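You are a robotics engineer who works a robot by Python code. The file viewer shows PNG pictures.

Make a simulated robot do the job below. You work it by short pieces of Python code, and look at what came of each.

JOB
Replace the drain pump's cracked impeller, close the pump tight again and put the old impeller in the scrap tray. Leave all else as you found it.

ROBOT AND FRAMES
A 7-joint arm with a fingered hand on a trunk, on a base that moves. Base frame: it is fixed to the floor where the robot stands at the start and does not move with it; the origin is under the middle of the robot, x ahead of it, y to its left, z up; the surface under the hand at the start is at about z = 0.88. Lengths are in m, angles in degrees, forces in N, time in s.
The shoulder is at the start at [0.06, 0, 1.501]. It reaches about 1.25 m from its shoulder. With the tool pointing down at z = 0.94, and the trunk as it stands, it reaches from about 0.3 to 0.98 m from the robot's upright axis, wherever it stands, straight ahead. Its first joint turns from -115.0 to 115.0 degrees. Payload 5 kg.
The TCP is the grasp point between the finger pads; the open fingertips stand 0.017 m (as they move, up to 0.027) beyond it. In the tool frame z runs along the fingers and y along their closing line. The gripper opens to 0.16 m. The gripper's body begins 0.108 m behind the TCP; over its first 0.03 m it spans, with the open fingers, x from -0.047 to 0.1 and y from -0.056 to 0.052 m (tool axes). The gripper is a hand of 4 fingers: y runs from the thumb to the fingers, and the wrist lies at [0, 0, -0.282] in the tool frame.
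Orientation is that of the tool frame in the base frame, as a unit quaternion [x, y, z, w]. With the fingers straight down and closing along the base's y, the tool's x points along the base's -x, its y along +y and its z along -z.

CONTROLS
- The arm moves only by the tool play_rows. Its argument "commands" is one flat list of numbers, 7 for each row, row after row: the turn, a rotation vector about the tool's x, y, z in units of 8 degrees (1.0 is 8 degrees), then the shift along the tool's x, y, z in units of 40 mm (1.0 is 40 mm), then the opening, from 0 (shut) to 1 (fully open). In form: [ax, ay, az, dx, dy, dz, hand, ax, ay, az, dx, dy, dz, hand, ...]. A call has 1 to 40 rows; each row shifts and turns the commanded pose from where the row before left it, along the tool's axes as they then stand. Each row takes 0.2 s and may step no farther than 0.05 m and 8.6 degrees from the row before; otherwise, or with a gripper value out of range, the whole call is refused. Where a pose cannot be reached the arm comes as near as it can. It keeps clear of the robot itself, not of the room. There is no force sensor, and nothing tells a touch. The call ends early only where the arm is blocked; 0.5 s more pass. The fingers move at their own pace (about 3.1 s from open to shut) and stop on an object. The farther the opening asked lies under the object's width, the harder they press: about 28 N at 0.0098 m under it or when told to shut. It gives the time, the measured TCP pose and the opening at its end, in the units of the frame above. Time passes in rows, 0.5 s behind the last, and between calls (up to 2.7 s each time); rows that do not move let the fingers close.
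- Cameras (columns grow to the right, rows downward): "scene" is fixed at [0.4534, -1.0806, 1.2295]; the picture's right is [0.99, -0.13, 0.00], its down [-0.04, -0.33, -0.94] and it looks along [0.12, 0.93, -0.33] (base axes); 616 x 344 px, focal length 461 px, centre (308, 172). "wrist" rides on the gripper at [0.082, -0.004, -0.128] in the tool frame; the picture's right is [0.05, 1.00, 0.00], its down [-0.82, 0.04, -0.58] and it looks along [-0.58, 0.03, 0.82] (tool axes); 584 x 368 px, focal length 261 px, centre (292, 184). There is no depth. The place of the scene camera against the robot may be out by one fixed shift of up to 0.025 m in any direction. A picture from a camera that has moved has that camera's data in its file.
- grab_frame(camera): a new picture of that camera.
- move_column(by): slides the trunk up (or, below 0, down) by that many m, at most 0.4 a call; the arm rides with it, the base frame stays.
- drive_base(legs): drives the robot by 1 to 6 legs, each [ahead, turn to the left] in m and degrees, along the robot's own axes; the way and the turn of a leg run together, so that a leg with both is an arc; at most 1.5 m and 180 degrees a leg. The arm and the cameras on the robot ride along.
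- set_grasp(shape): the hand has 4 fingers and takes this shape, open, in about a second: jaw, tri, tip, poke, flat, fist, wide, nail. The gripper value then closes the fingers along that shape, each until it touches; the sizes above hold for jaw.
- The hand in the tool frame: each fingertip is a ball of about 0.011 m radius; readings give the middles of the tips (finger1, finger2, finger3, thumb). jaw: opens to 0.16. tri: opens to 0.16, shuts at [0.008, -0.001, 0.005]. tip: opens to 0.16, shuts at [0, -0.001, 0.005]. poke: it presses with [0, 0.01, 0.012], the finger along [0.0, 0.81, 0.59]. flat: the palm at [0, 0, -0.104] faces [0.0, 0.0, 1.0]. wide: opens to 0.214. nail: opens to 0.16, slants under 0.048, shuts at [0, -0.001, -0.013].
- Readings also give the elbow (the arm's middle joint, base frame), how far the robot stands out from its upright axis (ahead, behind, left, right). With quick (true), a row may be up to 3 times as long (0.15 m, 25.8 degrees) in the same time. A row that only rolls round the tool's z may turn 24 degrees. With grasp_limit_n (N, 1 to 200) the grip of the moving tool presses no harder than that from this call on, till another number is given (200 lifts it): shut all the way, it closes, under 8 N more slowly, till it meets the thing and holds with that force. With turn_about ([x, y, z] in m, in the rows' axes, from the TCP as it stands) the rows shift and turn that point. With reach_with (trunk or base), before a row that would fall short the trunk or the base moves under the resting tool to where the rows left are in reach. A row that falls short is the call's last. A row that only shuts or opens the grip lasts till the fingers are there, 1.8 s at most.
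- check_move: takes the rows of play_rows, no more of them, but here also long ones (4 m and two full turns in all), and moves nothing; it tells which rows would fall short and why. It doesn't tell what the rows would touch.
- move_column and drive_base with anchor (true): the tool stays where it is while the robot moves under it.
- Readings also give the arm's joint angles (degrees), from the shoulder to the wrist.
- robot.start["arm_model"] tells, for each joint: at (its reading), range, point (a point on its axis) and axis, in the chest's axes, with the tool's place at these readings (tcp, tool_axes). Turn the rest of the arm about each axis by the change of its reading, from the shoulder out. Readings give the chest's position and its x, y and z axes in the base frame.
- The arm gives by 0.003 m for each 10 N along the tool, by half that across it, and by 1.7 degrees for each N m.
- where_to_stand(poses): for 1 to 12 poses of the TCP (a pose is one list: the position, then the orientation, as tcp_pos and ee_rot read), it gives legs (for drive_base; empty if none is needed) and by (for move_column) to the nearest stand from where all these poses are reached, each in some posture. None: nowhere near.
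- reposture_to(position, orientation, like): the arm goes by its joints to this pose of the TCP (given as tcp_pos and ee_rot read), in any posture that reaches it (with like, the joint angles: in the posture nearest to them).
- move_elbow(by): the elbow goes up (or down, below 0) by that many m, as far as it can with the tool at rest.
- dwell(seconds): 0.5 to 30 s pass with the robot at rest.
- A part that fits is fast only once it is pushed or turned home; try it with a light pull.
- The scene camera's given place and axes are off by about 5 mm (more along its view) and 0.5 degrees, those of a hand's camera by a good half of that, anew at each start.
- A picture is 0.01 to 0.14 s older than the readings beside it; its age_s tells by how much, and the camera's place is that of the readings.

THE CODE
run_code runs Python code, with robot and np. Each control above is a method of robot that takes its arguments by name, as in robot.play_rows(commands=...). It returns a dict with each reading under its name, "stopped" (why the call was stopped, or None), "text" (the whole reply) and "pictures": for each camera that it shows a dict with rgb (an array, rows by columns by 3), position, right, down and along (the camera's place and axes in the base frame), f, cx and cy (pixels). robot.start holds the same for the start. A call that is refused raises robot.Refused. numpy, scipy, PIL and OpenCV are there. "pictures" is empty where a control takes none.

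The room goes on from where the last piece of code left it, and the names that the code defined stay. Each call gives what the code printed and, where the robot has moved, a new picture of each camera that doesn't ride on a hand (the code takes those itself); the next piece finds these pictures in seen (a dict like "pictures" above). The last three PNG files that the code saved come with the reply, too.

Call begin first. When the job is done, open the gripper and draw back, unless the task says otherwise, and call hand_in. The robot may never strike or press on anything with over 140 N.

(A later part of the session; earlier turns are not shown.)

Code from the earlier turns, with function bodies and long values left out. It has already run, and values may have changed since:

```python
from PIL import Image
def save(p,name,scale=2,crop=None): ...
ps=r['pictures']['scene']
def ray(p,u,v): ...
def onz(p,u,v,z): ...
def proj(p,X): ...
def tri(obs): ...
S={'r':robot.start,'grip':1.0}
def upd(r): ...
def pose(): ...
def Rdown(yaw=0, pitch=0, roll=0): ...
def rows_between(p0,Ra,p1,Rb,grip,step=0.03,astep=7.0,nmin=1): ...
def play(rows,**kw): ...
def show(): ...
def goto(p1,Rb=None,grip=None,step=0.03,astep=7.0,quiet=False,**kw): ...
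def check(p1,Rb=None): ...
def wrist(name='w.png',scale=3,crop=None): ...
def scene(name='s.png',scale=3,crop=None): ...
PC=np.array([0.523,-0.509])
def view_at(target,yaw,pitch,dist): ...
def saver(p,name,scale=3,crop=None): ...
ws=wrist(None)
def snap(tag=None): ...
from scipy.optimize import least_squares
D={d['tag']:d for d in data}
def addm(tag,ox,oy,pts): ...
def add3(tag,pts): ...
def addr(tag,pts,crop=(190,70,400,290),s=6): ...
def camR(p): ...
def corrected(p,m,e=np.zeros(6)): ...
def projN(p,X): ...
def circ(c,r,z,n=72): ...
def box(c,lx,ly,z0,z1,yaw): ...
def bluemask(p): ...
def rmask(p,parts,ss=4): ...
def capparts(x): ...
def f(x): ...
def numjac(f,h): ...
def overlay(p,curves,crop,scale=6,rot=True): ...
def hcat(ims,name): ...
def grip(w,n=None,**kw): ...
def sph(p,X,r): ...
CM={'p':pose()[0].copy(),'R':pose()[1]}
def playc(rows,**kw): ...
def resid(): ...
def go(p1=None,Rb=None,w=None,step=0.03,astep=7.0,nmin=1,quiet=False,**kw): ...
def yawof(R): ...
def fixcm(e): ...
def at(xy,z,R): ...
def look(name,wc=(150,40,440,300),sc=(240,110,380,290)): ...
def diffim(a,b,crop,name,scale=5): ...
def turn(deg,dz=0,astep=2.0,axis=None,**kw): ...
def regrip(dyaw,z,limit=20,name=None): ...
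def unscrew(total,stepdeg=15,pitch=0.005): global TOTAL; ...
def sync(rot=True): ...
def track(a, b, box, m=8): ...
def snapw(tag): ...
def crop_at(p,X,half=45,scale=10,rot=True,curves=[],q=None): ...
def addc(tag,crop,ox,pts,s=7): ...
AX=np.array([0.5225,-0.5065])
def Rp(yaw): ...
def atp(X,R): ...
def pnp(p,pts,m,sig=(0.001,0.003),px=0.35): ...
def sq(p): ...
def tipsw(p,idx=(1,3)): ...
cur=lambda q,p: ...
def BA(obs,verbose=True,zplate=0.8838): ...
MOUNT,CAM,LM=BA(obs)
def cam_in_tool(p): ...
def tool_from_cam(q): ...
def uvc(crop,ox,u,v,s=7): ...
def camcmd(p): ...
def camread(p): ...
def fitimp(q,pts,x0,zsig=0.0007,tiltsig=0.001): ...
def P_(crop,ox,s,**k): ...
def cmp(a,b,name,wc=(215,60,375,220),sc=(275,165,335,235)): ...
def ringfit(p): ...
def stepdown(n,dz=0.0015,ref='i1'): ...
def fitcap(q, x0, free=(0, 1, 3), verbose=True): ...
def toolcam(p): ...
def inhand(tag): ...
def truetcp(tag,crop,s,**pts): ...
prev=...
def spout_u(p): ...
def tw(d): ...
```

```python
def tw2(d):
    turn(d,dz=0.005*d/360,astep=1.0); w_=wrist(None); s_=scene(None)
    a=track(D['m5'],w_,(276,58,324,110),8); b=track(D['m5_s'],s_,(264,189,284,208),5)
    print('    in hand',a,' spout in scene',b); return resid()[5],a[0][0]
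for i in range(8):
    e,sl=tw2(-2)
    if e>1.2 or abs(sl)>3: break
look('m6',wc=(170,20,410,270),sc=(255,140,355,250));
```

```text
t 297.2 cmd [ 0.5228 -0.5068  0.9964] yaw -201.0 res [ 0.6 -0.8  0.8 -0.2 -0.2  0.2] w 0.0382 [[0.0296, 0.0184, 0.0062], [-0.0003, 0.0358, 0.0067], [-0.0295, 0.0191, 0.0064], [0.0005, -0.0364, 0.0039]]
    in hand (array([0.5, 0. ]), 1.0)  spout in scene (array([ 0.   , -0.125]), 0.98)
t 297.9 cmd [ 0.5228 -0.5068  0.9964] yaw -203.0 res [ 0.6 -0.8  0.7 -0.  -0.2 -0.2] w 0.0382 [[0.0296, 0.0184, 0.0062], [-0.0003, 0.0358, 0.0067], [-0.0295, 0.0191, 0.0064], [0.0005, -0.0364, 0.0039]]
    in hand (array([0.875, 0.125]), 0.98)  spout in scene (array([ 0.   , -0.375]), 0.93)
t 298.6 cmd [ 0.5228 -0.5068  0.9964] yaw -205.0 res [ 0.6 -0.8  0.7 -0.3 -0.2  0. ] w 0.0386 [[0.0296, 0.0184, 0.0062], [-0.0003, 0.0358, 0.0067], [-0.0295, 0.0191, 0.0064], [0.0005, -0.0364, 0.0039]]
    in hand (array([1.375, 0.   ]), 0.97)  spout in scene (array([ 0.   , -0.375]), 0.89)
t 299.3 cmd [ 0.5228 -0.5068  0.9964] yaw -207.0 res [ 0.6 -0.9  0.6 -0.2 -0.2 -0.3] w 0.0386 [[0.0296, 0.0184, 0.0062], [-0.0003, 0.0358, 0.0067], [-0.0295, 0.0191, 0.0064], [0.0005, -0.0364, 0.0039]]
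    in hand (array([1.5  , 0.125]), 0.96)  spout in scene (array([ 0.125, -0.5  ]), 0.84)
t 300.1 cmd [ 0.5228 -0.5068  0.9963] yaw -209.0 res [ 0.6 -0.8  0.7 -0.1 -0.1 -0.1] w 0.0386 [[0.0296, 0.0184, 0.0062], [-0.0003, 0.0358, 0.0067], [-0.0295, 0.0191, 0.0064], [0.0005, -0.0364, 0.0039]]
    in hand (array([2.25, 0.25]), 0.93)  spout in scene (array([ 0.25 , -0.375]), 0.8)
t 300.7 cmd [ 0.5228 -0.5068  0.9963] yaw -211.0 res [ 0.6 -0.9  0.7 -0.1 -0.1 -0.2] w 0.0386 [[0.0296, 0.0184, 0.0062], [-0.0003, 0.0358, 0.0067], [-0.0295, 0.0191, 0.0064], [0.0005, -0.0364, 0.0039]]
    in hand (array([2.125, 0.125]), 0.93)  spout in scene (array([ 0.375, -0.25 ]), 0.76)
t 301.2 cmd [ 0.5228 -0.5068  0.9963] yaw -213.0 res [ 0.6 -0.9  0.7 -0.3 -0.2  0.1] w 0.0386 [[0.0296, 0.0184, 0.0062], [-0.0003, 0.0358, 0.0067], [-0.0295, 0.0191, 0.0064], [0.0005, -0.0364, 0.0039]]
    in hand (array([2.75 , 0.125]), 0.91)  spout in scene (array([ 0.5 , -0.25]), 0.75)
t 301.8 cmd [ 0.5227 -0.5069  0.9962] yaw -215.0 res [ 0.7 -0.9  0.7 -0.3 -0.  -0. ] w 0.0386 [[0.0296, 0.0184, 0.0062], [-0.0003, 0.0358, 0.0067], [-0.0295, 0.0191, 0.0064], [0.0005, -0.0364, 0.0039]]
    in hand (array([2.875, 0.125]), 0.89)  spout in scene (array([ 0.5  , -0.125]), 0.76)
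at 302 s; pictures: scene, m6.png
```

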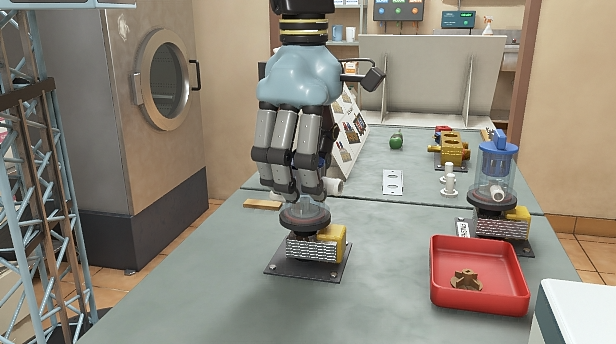

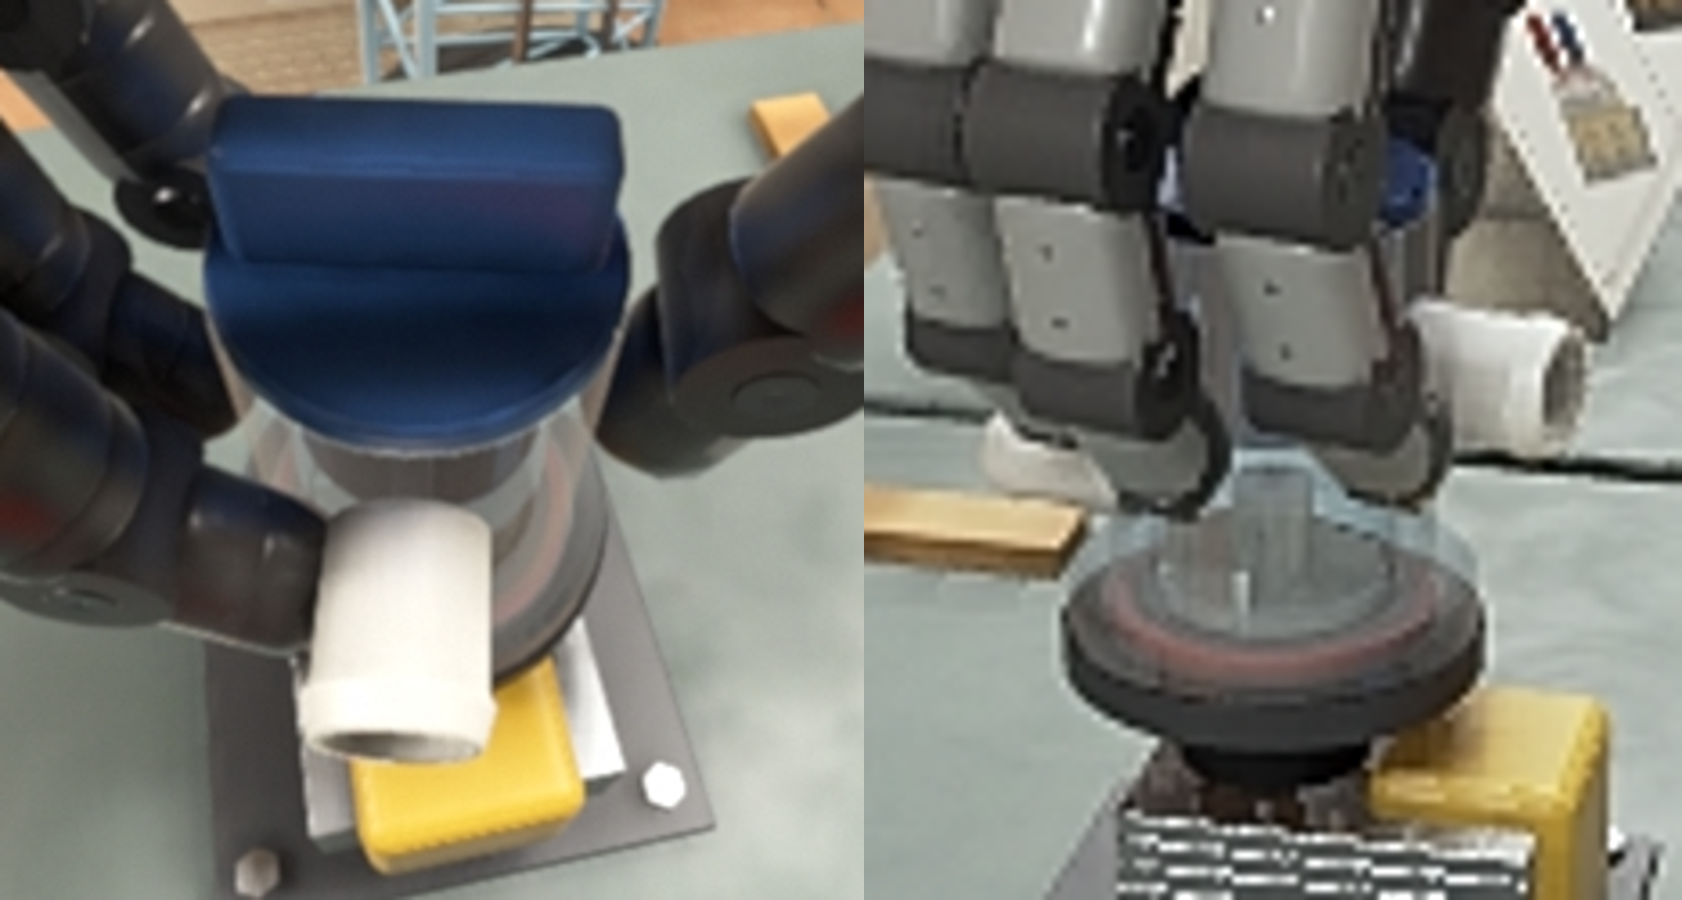

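```python
s0=scene(None); z0=CM['p'][2]
go(CM['p']+[0,0,0.004],nmin=2); s1=scene(None)
print('hand',track(s0,s1,(265,120,325,160),5),'spout',track(s0,s1,(326,176,346,198),5))
go([*CM['p'][:2],z0],nmin=2)
hcat([Image.fromarray(t['rgb']).crop((265,170,350,245)).resize((765,675),Image.BICUBIC) for t in (D['h1_s'],s1)],'m6c.png')
```

```text
t 302.3 cmd [ 0.5227 -0.5069  1.0002] yaw -215.0 res [ 0.7 -0.8 -2.9 -0.3 -0.  -0. ] w 0.0386
hand (array([ 0.   , -0.125]), 0.99) spout (array([0., 0.]), 0.99)
t 302.9 cmd [ 0.5227 -0.5069  0.9962] yaw -215.0 res [ 0.7 -0.9  0.7 -0.3 -0.  -0. ] w 0.0386
at 303 s; pictures: scene, m6c.png
```

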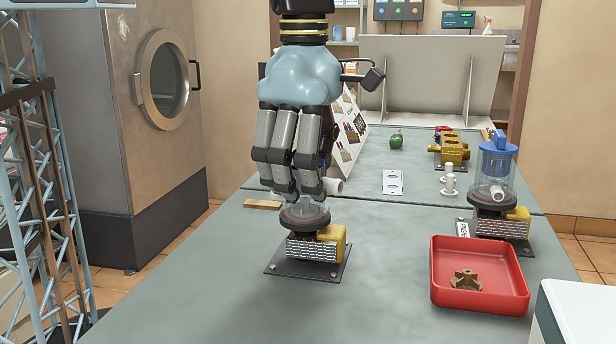

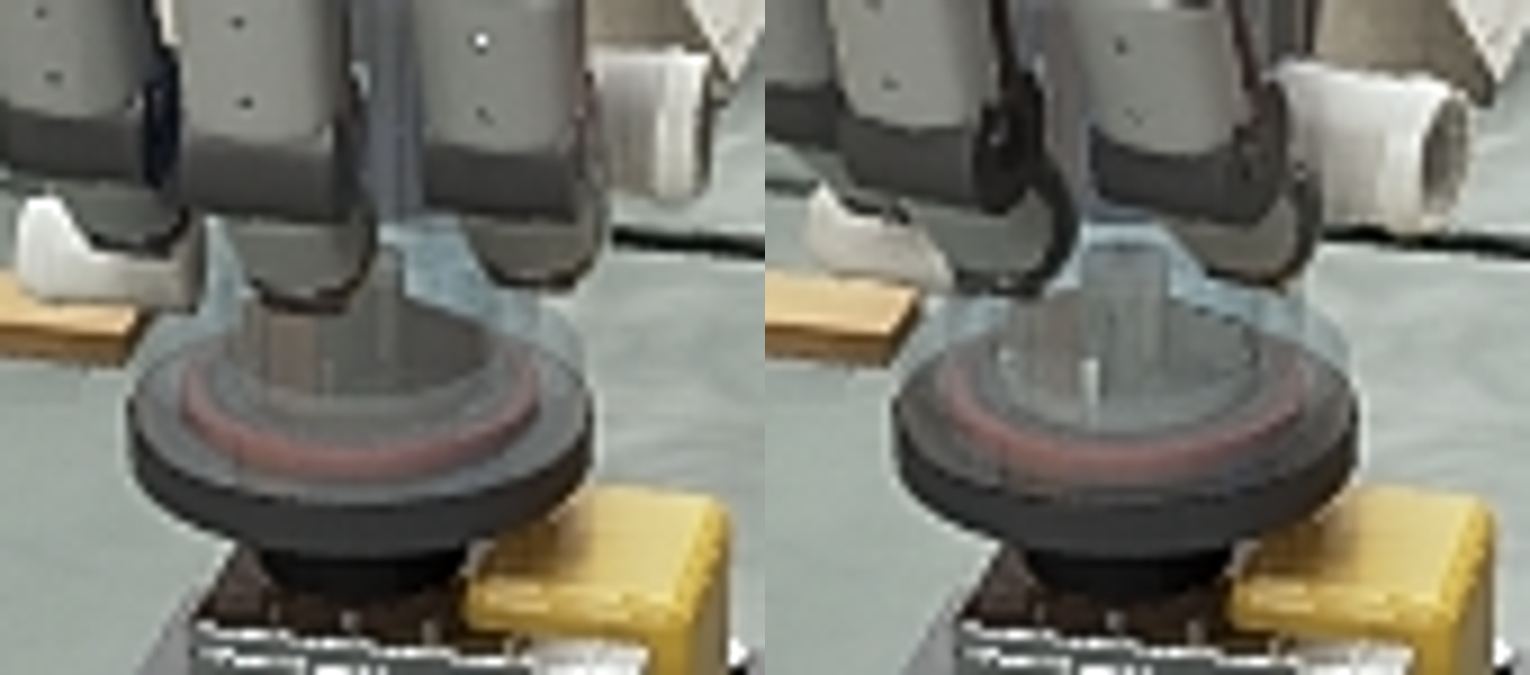

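```python
def barang(p):
    x,_=fitcap(toolcam(p),[0.0007,0.0005,-0.050,-0.001],free=(0,1,3)); return round(x[3]*1000,1)
ims=[]
def tw3(d):
    turn(d,dz=0.004*d/360,astep=1.5); w_=wrist(None)
    ims.append(Image.fromarray(w_['rgb']).crop((260,50,340,140)).resize((240,270),Image.BICUBIC).rotate(180))
    return resid()[5]
for i in range(8):
    e=tw3(-3)
    if e>0.8: break
hcat(ims,'seq.png')
look('m7',wc=(170,20,410,270),sc=(255,140,355,250)); print(S['r']['joint angles'])
```

```text
t 303.6 cmd [ 0.5227 -0.5069  0.9962] yaw -218.0 res [ 0.8 -0.9  0.7 -0.2  0.1  0.3] w 0.0386 [[0.0296, 0.0184, 0.0062], [-0.0003, 0.0358, 0.0067], [-0.0295, 0.0191, 0.0064], [0.0005, -0.0364, 0.0039]]
t 304.2 cmd [ 0.5227 -0.5069  0.9962] yaw -221.0 res [ 1.2  1.2  1.3  0.  -0.   0.8] w 0.0382 [[0.0296, 0.0172, 0.0062], [-0.0003, 0.0358, 0.0067], [-0.0306, 0.02, 0.0059], [0.0001, -0.036, 0.0042]]
t 304.8 cmd [ 0.5227 -0.5069  0.9961] yaw -224.0 res [ 1.2  1.   1.2 -0.1  0.1  0.7] w 0.0379 [[0.0296, 0.0161, 0.0049], [-0.0003, 0.0358, 0.0067], [-0.0303, 0.0189, 0.0059], [0.0001, -0.036, 0.0042]]
t 305.4 cmd [ 0.5227 -0.5069  0.9961] yaw -227.0 res [1.4 0.7 1.1 0.  0.1 1.1] w 0.0375 [[0.0299, 0.0153, 0.0051], [-0.0006, 0.0356, 0.0055], [-0.0303, 0.0189, 0.0059], [0.0001, -0.036, 0.0042]]
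[29.3, 57.4, -25.3, 97.5, 39.4, 34.4, 58.2]
at 305 s; pictures: scene, seq.png, m7.png
```

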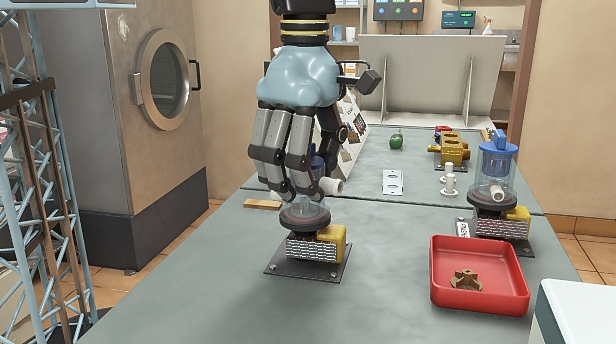

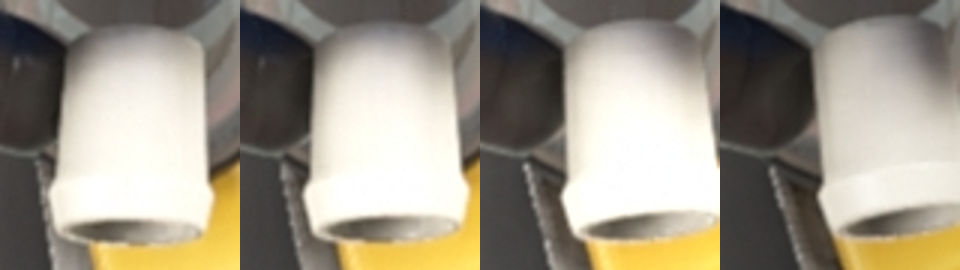

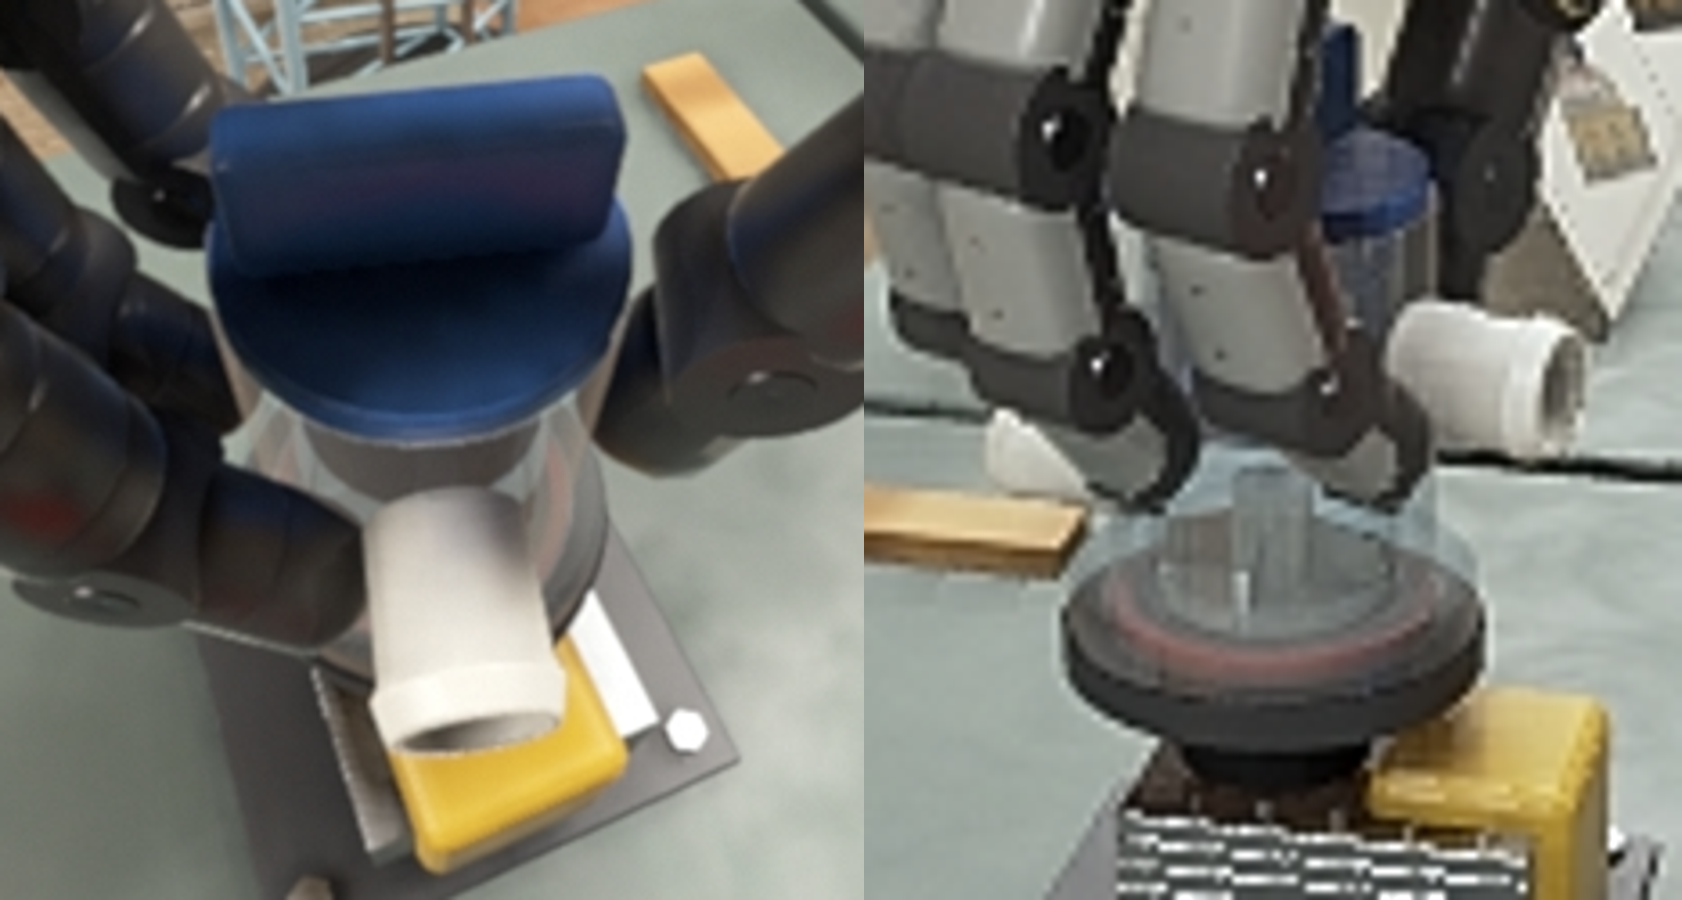

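```python
def bar_yaw(p):
    # yaw of the cap's bar against the hand, from the bar's far top edge
    a=p['rgb'].astype(float); g=a[...,1]+a[...,0]
    q=toolcam(p); P=[]
    for u in range(252,332,2):
        col=g[225:262,u-1:u+2].mean(1); d=np.diff(col); i=np.argmax(d[1:-1])+1
        off=0.5*(d[i-1]-d[i+1])/(d[i-1]-2*d[i]+d[i+1]); P.append(onz(q,u+0.5,225+i+1+off,0.0475)[:2])
    P=np.array(P)
    s=least_squares(lambda x:P[:,0]-x[0]-x[1]*P[:,1],[0.005,0],loss='soft_l1',f_scale=0.0001)
    return -np.degrees(np.arctan(s.x[1]))
for t in ('h1','h2','h3','m5','m6','m7'):
    b=bar_yaw(D[t]); print(t,'in hand %.2f'%b,'hand %.2f'%yawof(D[t]['tcp'][1]),'housing %.2f'%(b+yawof(D[t]['tcp'][1])))
turn(1.1,astep=1)
go(w=0.085,nmin=2)
b=bar_yaw(wrist(None)); hy=yawof(pose()[1])+b; print('housing yaw',hy)
GO=np.array([0,-0.0008,0]); fixcm(np.array([0.8,0.3,0.5,0,0,0]))
Rk=Rdown(hy+0.5); go(at(AX,0.998,Rk),Rk,astep=3)
go(w=0.07,nmin=1); r=go(w=0,nmin=6,grasp_limit_n=30); r=go(nmin=4); print(r['fingertips'])
look('m8',wc=(170,20,410,270),sc=(255,140,355,250)); b=bar_yaw(D['m8']); print(b,b+yawof(pose()[1]))
```

```text
h1 in hand 0.05 hand -201.32 housing -201.27
h2 in hand 0.24 hand -201.32 housing -201.08
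h3 in hand -1.04 hand -195.98 housing -197.02
m5 in hand 0.13 hand -198.89 housing -198.76
m6 in hand 0.49 hand -215.02 housing -214.53
m7 in hand 10.41 hand -225.90 housing -215.49
t 306.0 cmd [ 0.5227 -0.5069  0.9961] yaw -225.9 res [1.4 0.8 1.  0.1 0.2 0.3] w 0.0375 [[0.0299, 0.0153, 0.0051], [-0.0006, 0.0356, 0.0055], [-0.0303, 0.0189, 0.0059], [0.0001, -0.036, 0.0042]]
t 308.2 cmd [ 0.5227 -0.5069  0.9961] yaw -225.9 res [ 0.4  0.6  2.1  0.1  0.2 -0.4] w 0.086
housing yaw -215.45061952093218
t 309.4 cmd [ 0.522  -0.5072  0.998 ] yaw -215.0 res [-1.2 -0.1  2.6  0.1  0.2 -0.1] w 0.0848
t 310.7 cmd [ 0.522  -0.5072  0.998 ] yaw -215.0 res [-1.1  0.2  2.4  0.1  0.2 -0.2] w 0.0701
t 313.3 cmd [ 0.522  -0.5072  0.998 ] yaw -215.0 res [-1.5 -0.2  2.4  0.1  0.2 -0.2] w 0.042
t 314.2 cmd [ 0.522  -0.5072  0.998 ] yaw -215.0 res [-0.6 -0.8  1.9 -0.   0.4 -0.2] w 0.0388
[[0.0303, 0.0207, 0.0068], [-0.0004, 0.0352, 0.0057], [-0.03, 0.0147, 0.0054], [0.0002, -0.0374, 0.0038]]
-0.023268275941097677 -215.19000787526141
at 314 s; pictures: scene, m8.png
```

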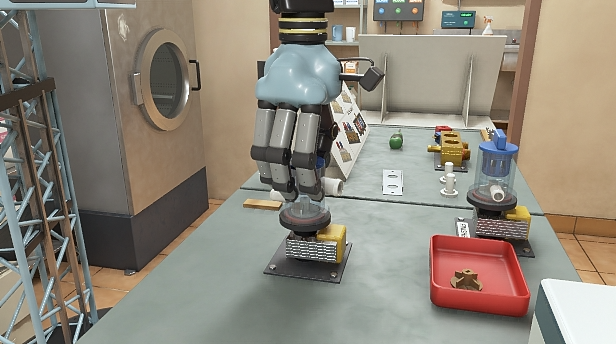

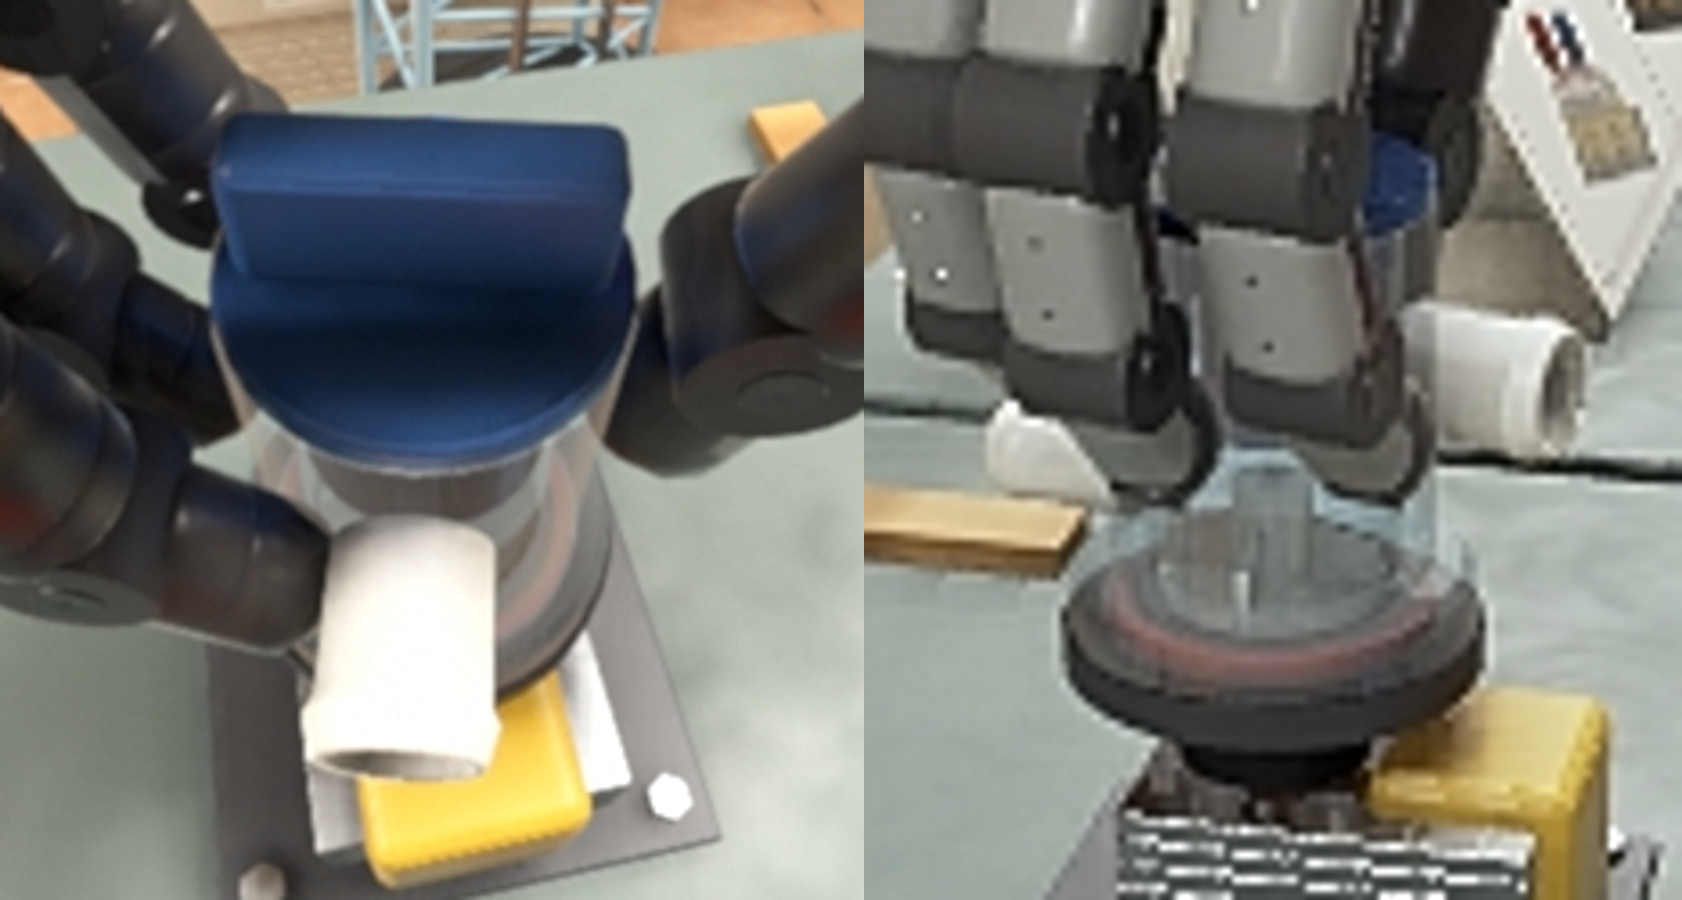

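```python
def tt(d):
    turn(d,astep=0.5); b=bar_yaw(wrist(None)); h=yawof(pose()[1]); print('    lag %.1f in hand %.2f housing %.2f'%(resid()[5],b,b+h)); return resid()[5],b
for i in range(7):
    e,b=tt(-1)
    if e>1.6: break
look('m9',wc=(170,20,410,270),sc=(255,140,355,250));
```

```text
t 314.9 cmd [ 0.522  -0.5071  0.998 ] yaw -216.0 res [-0.6 -0.8  2.  -0.3  0.1  0.1] w 0.0383 [[0.0302, 0.0194, 0.0061], [-0.0004, 0.0352, 0.0057], [-0.03, 0.0147, 0.0054], [0.0002, -0.0374, 0.0038]]
    lag 0.1 in hand 0.66 housing -215.19
t 315.4 cmd [ 0.522  -0.5071  0.998 ] yaw -217.0 res [-0.5 -0.7  1.9 -0.3  0.1  0.3] w 0.0382 [[0.0302, 0.0194, 0.0061], [-0.0004, 0.0352, 0.0057], [-0.03, 0.0147, 0.0054], [0.0002, -0.0374, 0.0038]]
    lag 0.3 in hand 1.54 housing -215.08
t 316.0 cmd [ 0.522  -0.5071  0.998 ] yaw -218.0 res [-0.5 -0.7  2.   0.   0.4  0.5] w 0.038 [[0.0302, 0.0194, 0.0061], [-0.0004, 0.0352, 0.0057], [-0.03, 0.0147, 0.0054], [0.0002, -0.0374, 0.0038]]
    lag 0.5 in hand 2.29 housing -215.16
t 316.6 cmd [ 0.522  -0.5071  0.998 ] yaw -219.0 res [-0.5 -0.6  2.  -0.2  0.2  0.7] w 0.0378 [[0.0302, 0.0194, 0.0061], [-0.0004, 0.0352, 0.0057], [-0.0296, 0.0123, 0.0061], [0.0002, -0.0374, 0.0038]]
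    lag 0.7 in hand 2.87 housing -215.41
t 317.2 cmd [ 0.522  -0.5071  0.998 ] yaw -220.0 res [-0.6 -0.5  2.  -0.1 -0.1  0.8] w 0.0377 [[0.0302, 0.0194, 0.0061], [-0.0004, 0.0352, 0.0057], [-0.0296, 0.0123, 0.0061], [0.0002, -0.0374, 0.0038]]
    lag 0.8 in hand 3.67 housing -215.49
t 317.8 cmd [ 0.522  -0.5071  0.998 ] yaw -221.0 res [-0.5 -0.5  1.9 -0.3  0.1  0.8] w 0.0377 [[0.0302, 0.0194, 0.0061], [-0.0004, 0.0352, 0.0057], [-0.0296, 0.0123, 0.0061], [0.0002, -0.0374, 0.0038]]
    lag 0.8 in hand 4.76 housing -215.37
t 318.4 cmd [ 0.522  -0.5071  0.998 ] yaw -222.0 res [-0.4 -0.7  2.  -0.3  0.1  1.2] w 0.0374 [[0.0303, 0.0184, 0.0056], [-0.0003, 0.0347, 0.0065], [-0.0296, 0.0123, 0.0061], [0.0002, -0.0374, 0.0038]]
    lag 1.2 in hand 5.25 housing -215.50
at 318 s; pictures: scene, m9.png
```

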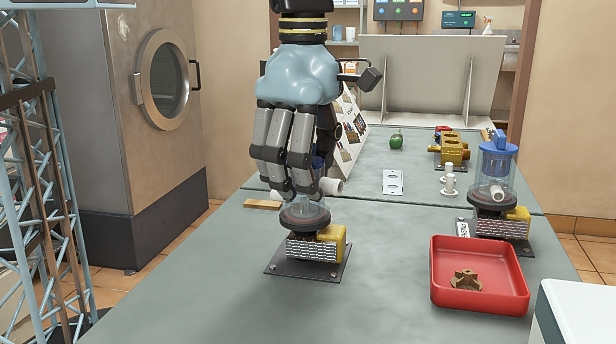

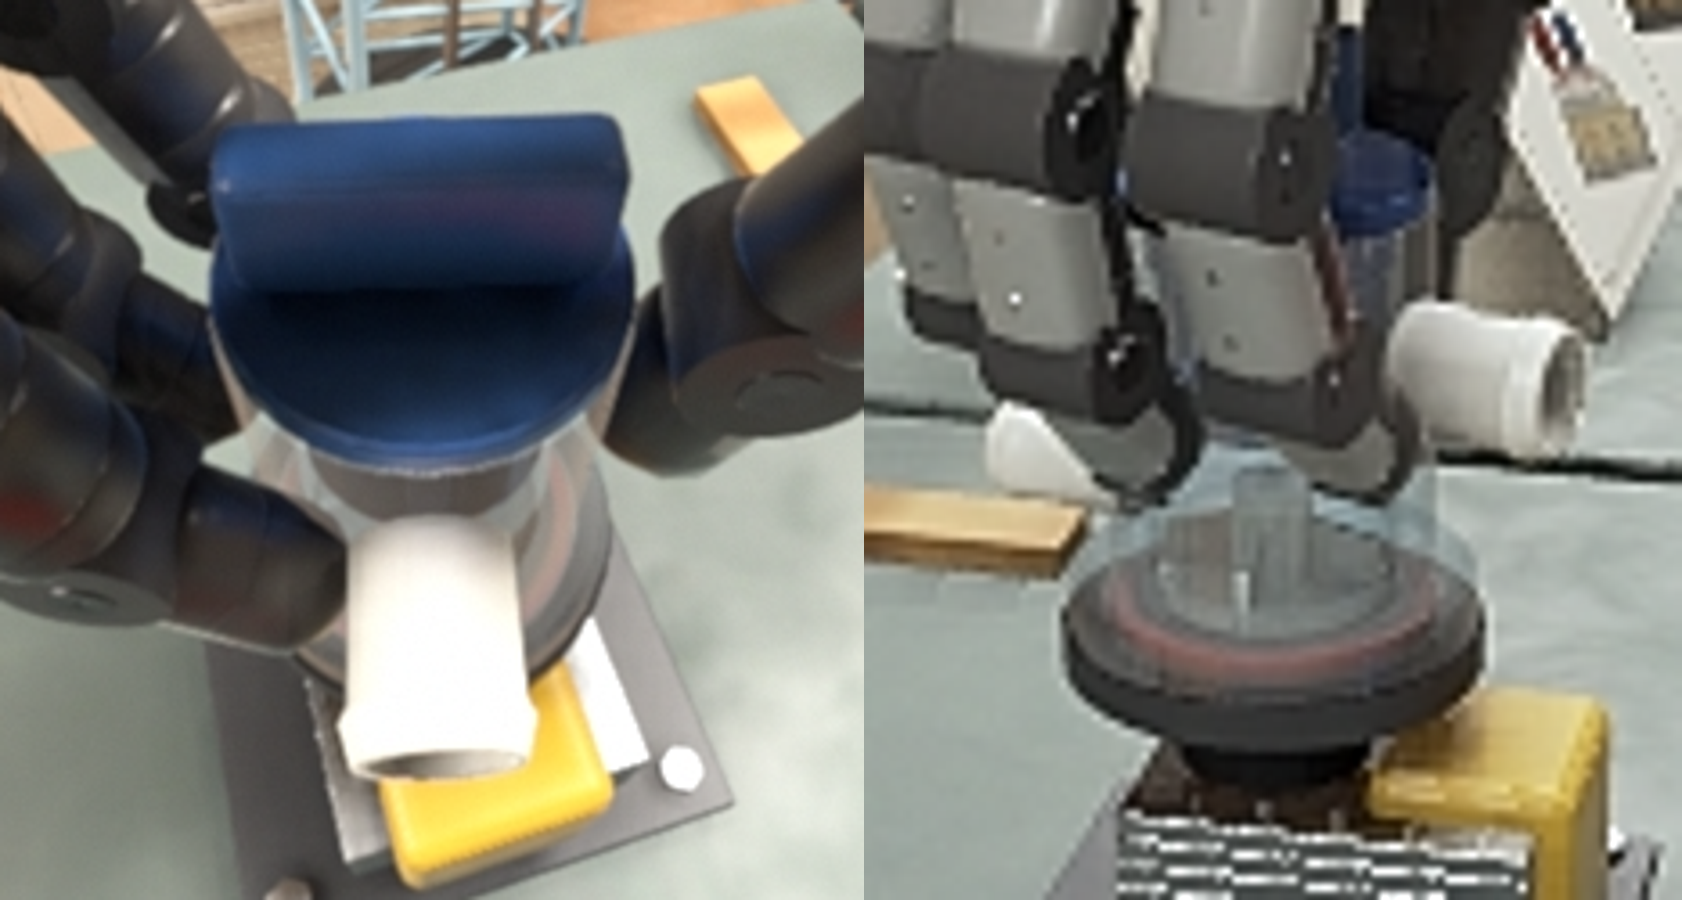

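```python
for t in ('k3','m0','m2','m3','m4','m5','m6','h2','h3','h4','h5','h7'): print(t,round(bar_yaw(D[t]),2),end='; ')
print()
for i in range(8):
    turn(1,astep=0.5); b=bar_yaw(wrist(None)); h=yawof(pose()[1]); print('    lag %.1f in hand %.2f housing %.2f'%(resid()[5],b,b+h))
    if b+h>-214.3 or resid()[5]<-0.6: break
```

```text
k3 0.05; m0 0.4; m2 -0.12; m3 -0.12; m4 0.04; m5 0.13; m6 0.49; h2 0.24; h3 -1.04; h4 0.27; h5 -0.25; h7 1.06; 
t 319.0 cmd [ 0.522  -0.5071  0.998 ] yaw -221.0 res [-0.3 -0.8  1.9 -0.1  0.3  0.5] w 0.0374 [[0.0303, 0.0184, 0.0056], [0.0001, 0.0348, 0.0057], [-0.0296, 0.0123, 0.0061], [0.0002, -0.0374, 0.0038]]
    lag 0.5 in hand 5.05 housing -215.44
t 319.6 cmd [ 0.522  -0.5071  0.998 ] yaw -220.0 res [-0.3 -0.6  2.1 -0.3 -0.  -0. ] w 0.0369 [[0.0303, 0.0184, 0.0056], [0.0001, 0.0348, 0.0057], [-0.0296, 0.0123, 0.0061], [0.0002, -0.0374, 0.0038]]
    lag -0.0 in hand 4.49 housing -215.50
t 320.2 cmd [ 0.522  -0.5071  0.998 ] yaw -219.0 res [-0.4 -0.8  2.1 -0.2  0.3 -0.2] w 0.0369 [[0.0303, 0.0184, 0.0056], [0.0001, 0.0348, 0.0057], [-0.0296, 0.0123, 0.0061], [0.0002, -0.0374, 0.0038]]
    lag -0.2 in hand 3.83 housing -215.32
t 320.8 cmd [ 0.522  -0.5071  0.998 ] yaw -218.0 res [-0.5 -0.8  2.1 -0.1  0.3 -0.5] w 0.0368 [[0.0297, 0.0187, 0.0051], [-0.0003, 0.0342, 0.0062], [-0.0297, 0.0123, 0.0061], [0.0002, -0.0374, 0.0038]]
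    lag -0.5 in hand 3.11 housing -215.32
t 321.5 cmd [ 0.522  -0.5071  0.998 ] yaw -217.0 res [-0.6 -0.8  2.1 -0.3 -0.  -0.9] w 0.0368 [[0.0297, 0.0187, 0.0051], [-0.0003, 0.0342, 0.0062], [-0.0297, 0.0123, 0.0061], [0.0002, -0.0374, 0.0038]]
    lag -0.9 in hand 2.37 housing -215.44
at 322 s; pictures: scene
```

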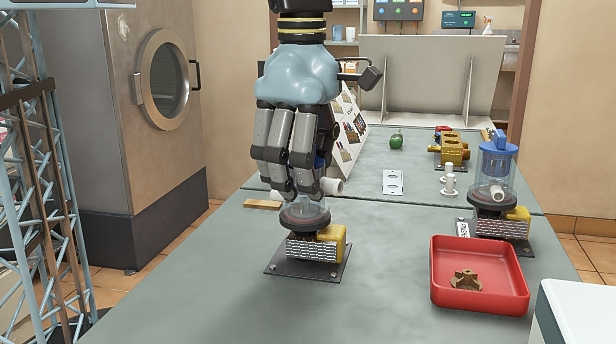

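```python
for d in (-3,-2.5): e,b=tt(d)
e,b=tt(2)
go(w=0.11,nmin=2)
print('housing',bar_yaw(wrist(None))+yawof(pose()[1]))
go([*CM['p'][:2],1.12],step=0.012)
go([*AX,1.12],Rdown(-130),w=0.16)
go([*AX,1.12],Rdown(-45))
p,R=view_at([*PC,0.975],-45,-25,0.22)
go(p+[0,0,0.11],R,astep=5); go(p,R,step=0.015); go(nmin=2)
f1=snapw('f1')
hcat([Image.fromarray(D[t]['rgb']).crop((220,80,370,290)).resize((900,1260),Image.BICUBIC).rotate(180) for t in ('v45','f1')],'f1.png')
```

```text
t 323.1 cmd [ 0.522  -0.5071  0.998 ] yaw -220.0 res [-0.3 -0.6  2.1 -0.2  0.1  0.1] w 0.0376 [[0.0299, 0.0181, 0.0059], [-0.0001, 0.0352, 0.006], [-0.0303, 0.0126, 0.0054], [0.0002, -0.0374, 0.0038]]
    lag 0.1 in hand 4.53 housing -215.35
t 324.5 cmd [ 0.522  -0.5071  0.998 ] yaw -222.5 res [-0.3 -1.   2.1 -0.1  0.1  0.6] w 0.037 [[0.0299, 0.0181, 0.0059], [0.0, 0.034, 0.0062], [-0.0303, 0.0135, 0.0062], [0.0002, -0.0374, 0.0038]]
    lag 0.6 in hand 5.91 housing -215.92
t 325.5 cmd [ 0.522  -0.5071  0.998 ] yaw -220.5 res [-0.3 -0.9  2.1  0.1  0.2  0.1] w 0.037 [[0.0299, 0.0181, 0.0059], [0.0, 0.034, 0.0062], [-0.0303, 0.0127, 0.0063], [0.0002, -0.0374, 0.0038]]
    lag 0.1 in hand 4.89 housing -215.46
t 328.0 cmd [ 0.522  -0.5071  0.998 ] yaw -220.5 res [-1.9  1.4  1.6 -0.1 -0.1  0.1] w 0.1112
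housing -215.51887737612674
t 330.7 cmd [ 0.522  -0.5071  1.12  ] yaw -220.5 res [-2.5  0.7  2.7 -0.1 -0.1  0.1] w 0.111
t 333.7 cmd [ 0.5225 -0.5065  1.12  ] yaw -130.0 res [-1.5  0.5  0.2 -0.   0.1 -0.1] w 0.16
t 336.7 cmd [ 0.5225 -0.5065  1.12  ] yaw -45.0 res [-1.4  0.8 -0.1 -0.2 -0.3  0.2] w 0.16
t 338.2 cmd [ 0.4763 -0.466   1.1132] yaw -45.0 res [-1.2  0.8  2.1 -0.3 -0.2 -0.3] w 0.16
t 340.4 cmd [ 0.4763 -0.466   1.0032] yaw -45.0 res [-1.5  1.4  1.7 -0.4  0.  -0.1] w 0.16
t 340.8 cmd [ 0.4763 -0.466   1.0032] yaw -45.0 res [-1.8  1.2  1.7 -0.4  0.  -0.1] w 0.16
at 341 s; pictures: scene, f1.png
```

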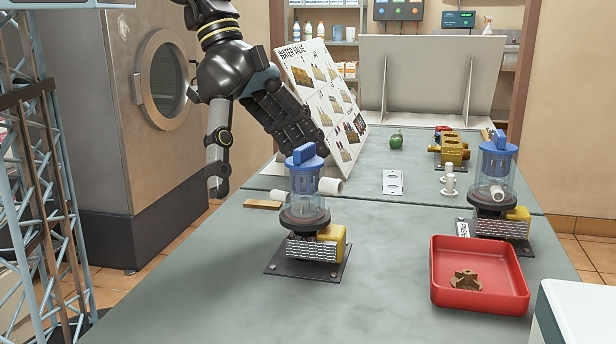

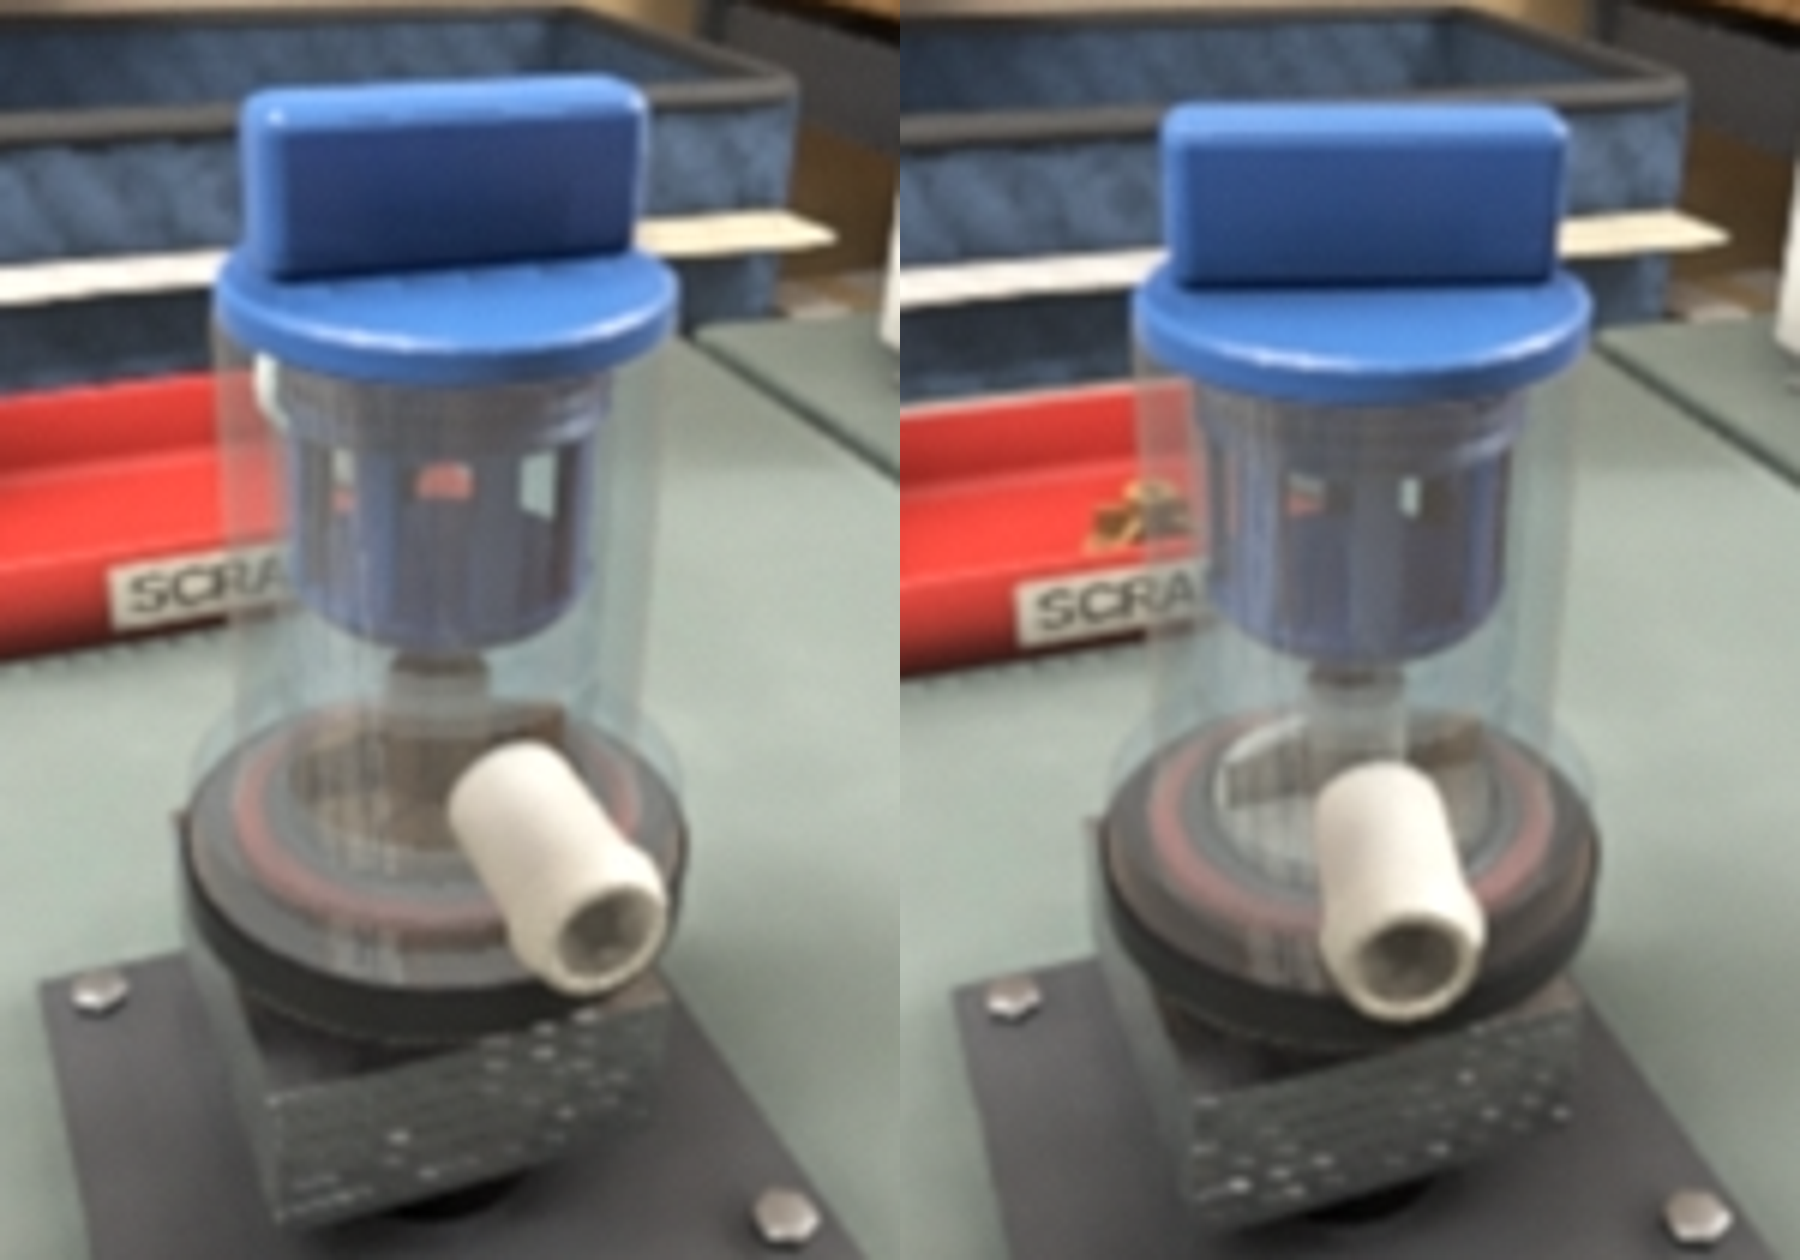

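```python
go(CM['p']+[0,0,0.14],step=0.02)
go([0.47,-0.47,1.28],Rdown(-15),step=0.025,astep=5); go(nmin=2)
f2=snapw('f2'); se=scene(None)
A=ps['rgb'].astype(float);B=se['rgb'].astype(float)
d=np.clip(128+(B-A)*1.5,0,255).astype(np.uint8)
Image.fromarray(d).resize((1848,1032),Image.BICUBIC).save('dif.png')
saver(f2,'f2.png',3)
# cap height: ours against the sample
for nm,q,x0 in (('ours',camread(D['f1']),[*AX,0.9485,-0.035]),('ours before',CAM['v45'],[*AX,0.9485,-0.021])):
    print(nm,fitcap(q,x0,free=(2,3))[0])
print('sample',fitcap(corrected(ws,MOUNT),[0.806,-0.478,0.9485,-0.021],free=(0,1,2,3))[0])
print('tray shift px',track(ps,se,(428,228,470,318),10), 'cap',track(ps,se,(283,160,326,172),4))
save(se,'se.png',5,(240,120,560,330))
```

```text
t 342.9 cmd [ 0.4763 -0.466   1.1432] yaw -45.0 res [-1.1  0.9  2.6 -0.3 -0.  -0.1] w 0.16
t 345.0 cmd [ 0.47 -0.47  1.28] yaw -15.0 res [-0.3  1.4  0.8 -0.1  0.  -0.2] w 0.16
t 345.5 cmd [ 0.47 -0.47  1.28] yaw -15.0 res [-1.9  1.5  1.3 -0.1 -0.1 -0.3] w 0.16
ours [ 0.5225 -0.5065  0.9497 -0.0339]
ours before [ 0.5225 -0.5065  0.9508 -0.017 ]
sample [ 0.8098 -0.4774  0.9533 -0.0185]
tray shift px (array([-5.25 , -0.375]), 0.81) cap (array([-0.125,  0.125]), 0.84)
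at 346 s; pictures: scene, dif.png, f2.png, se.png
```

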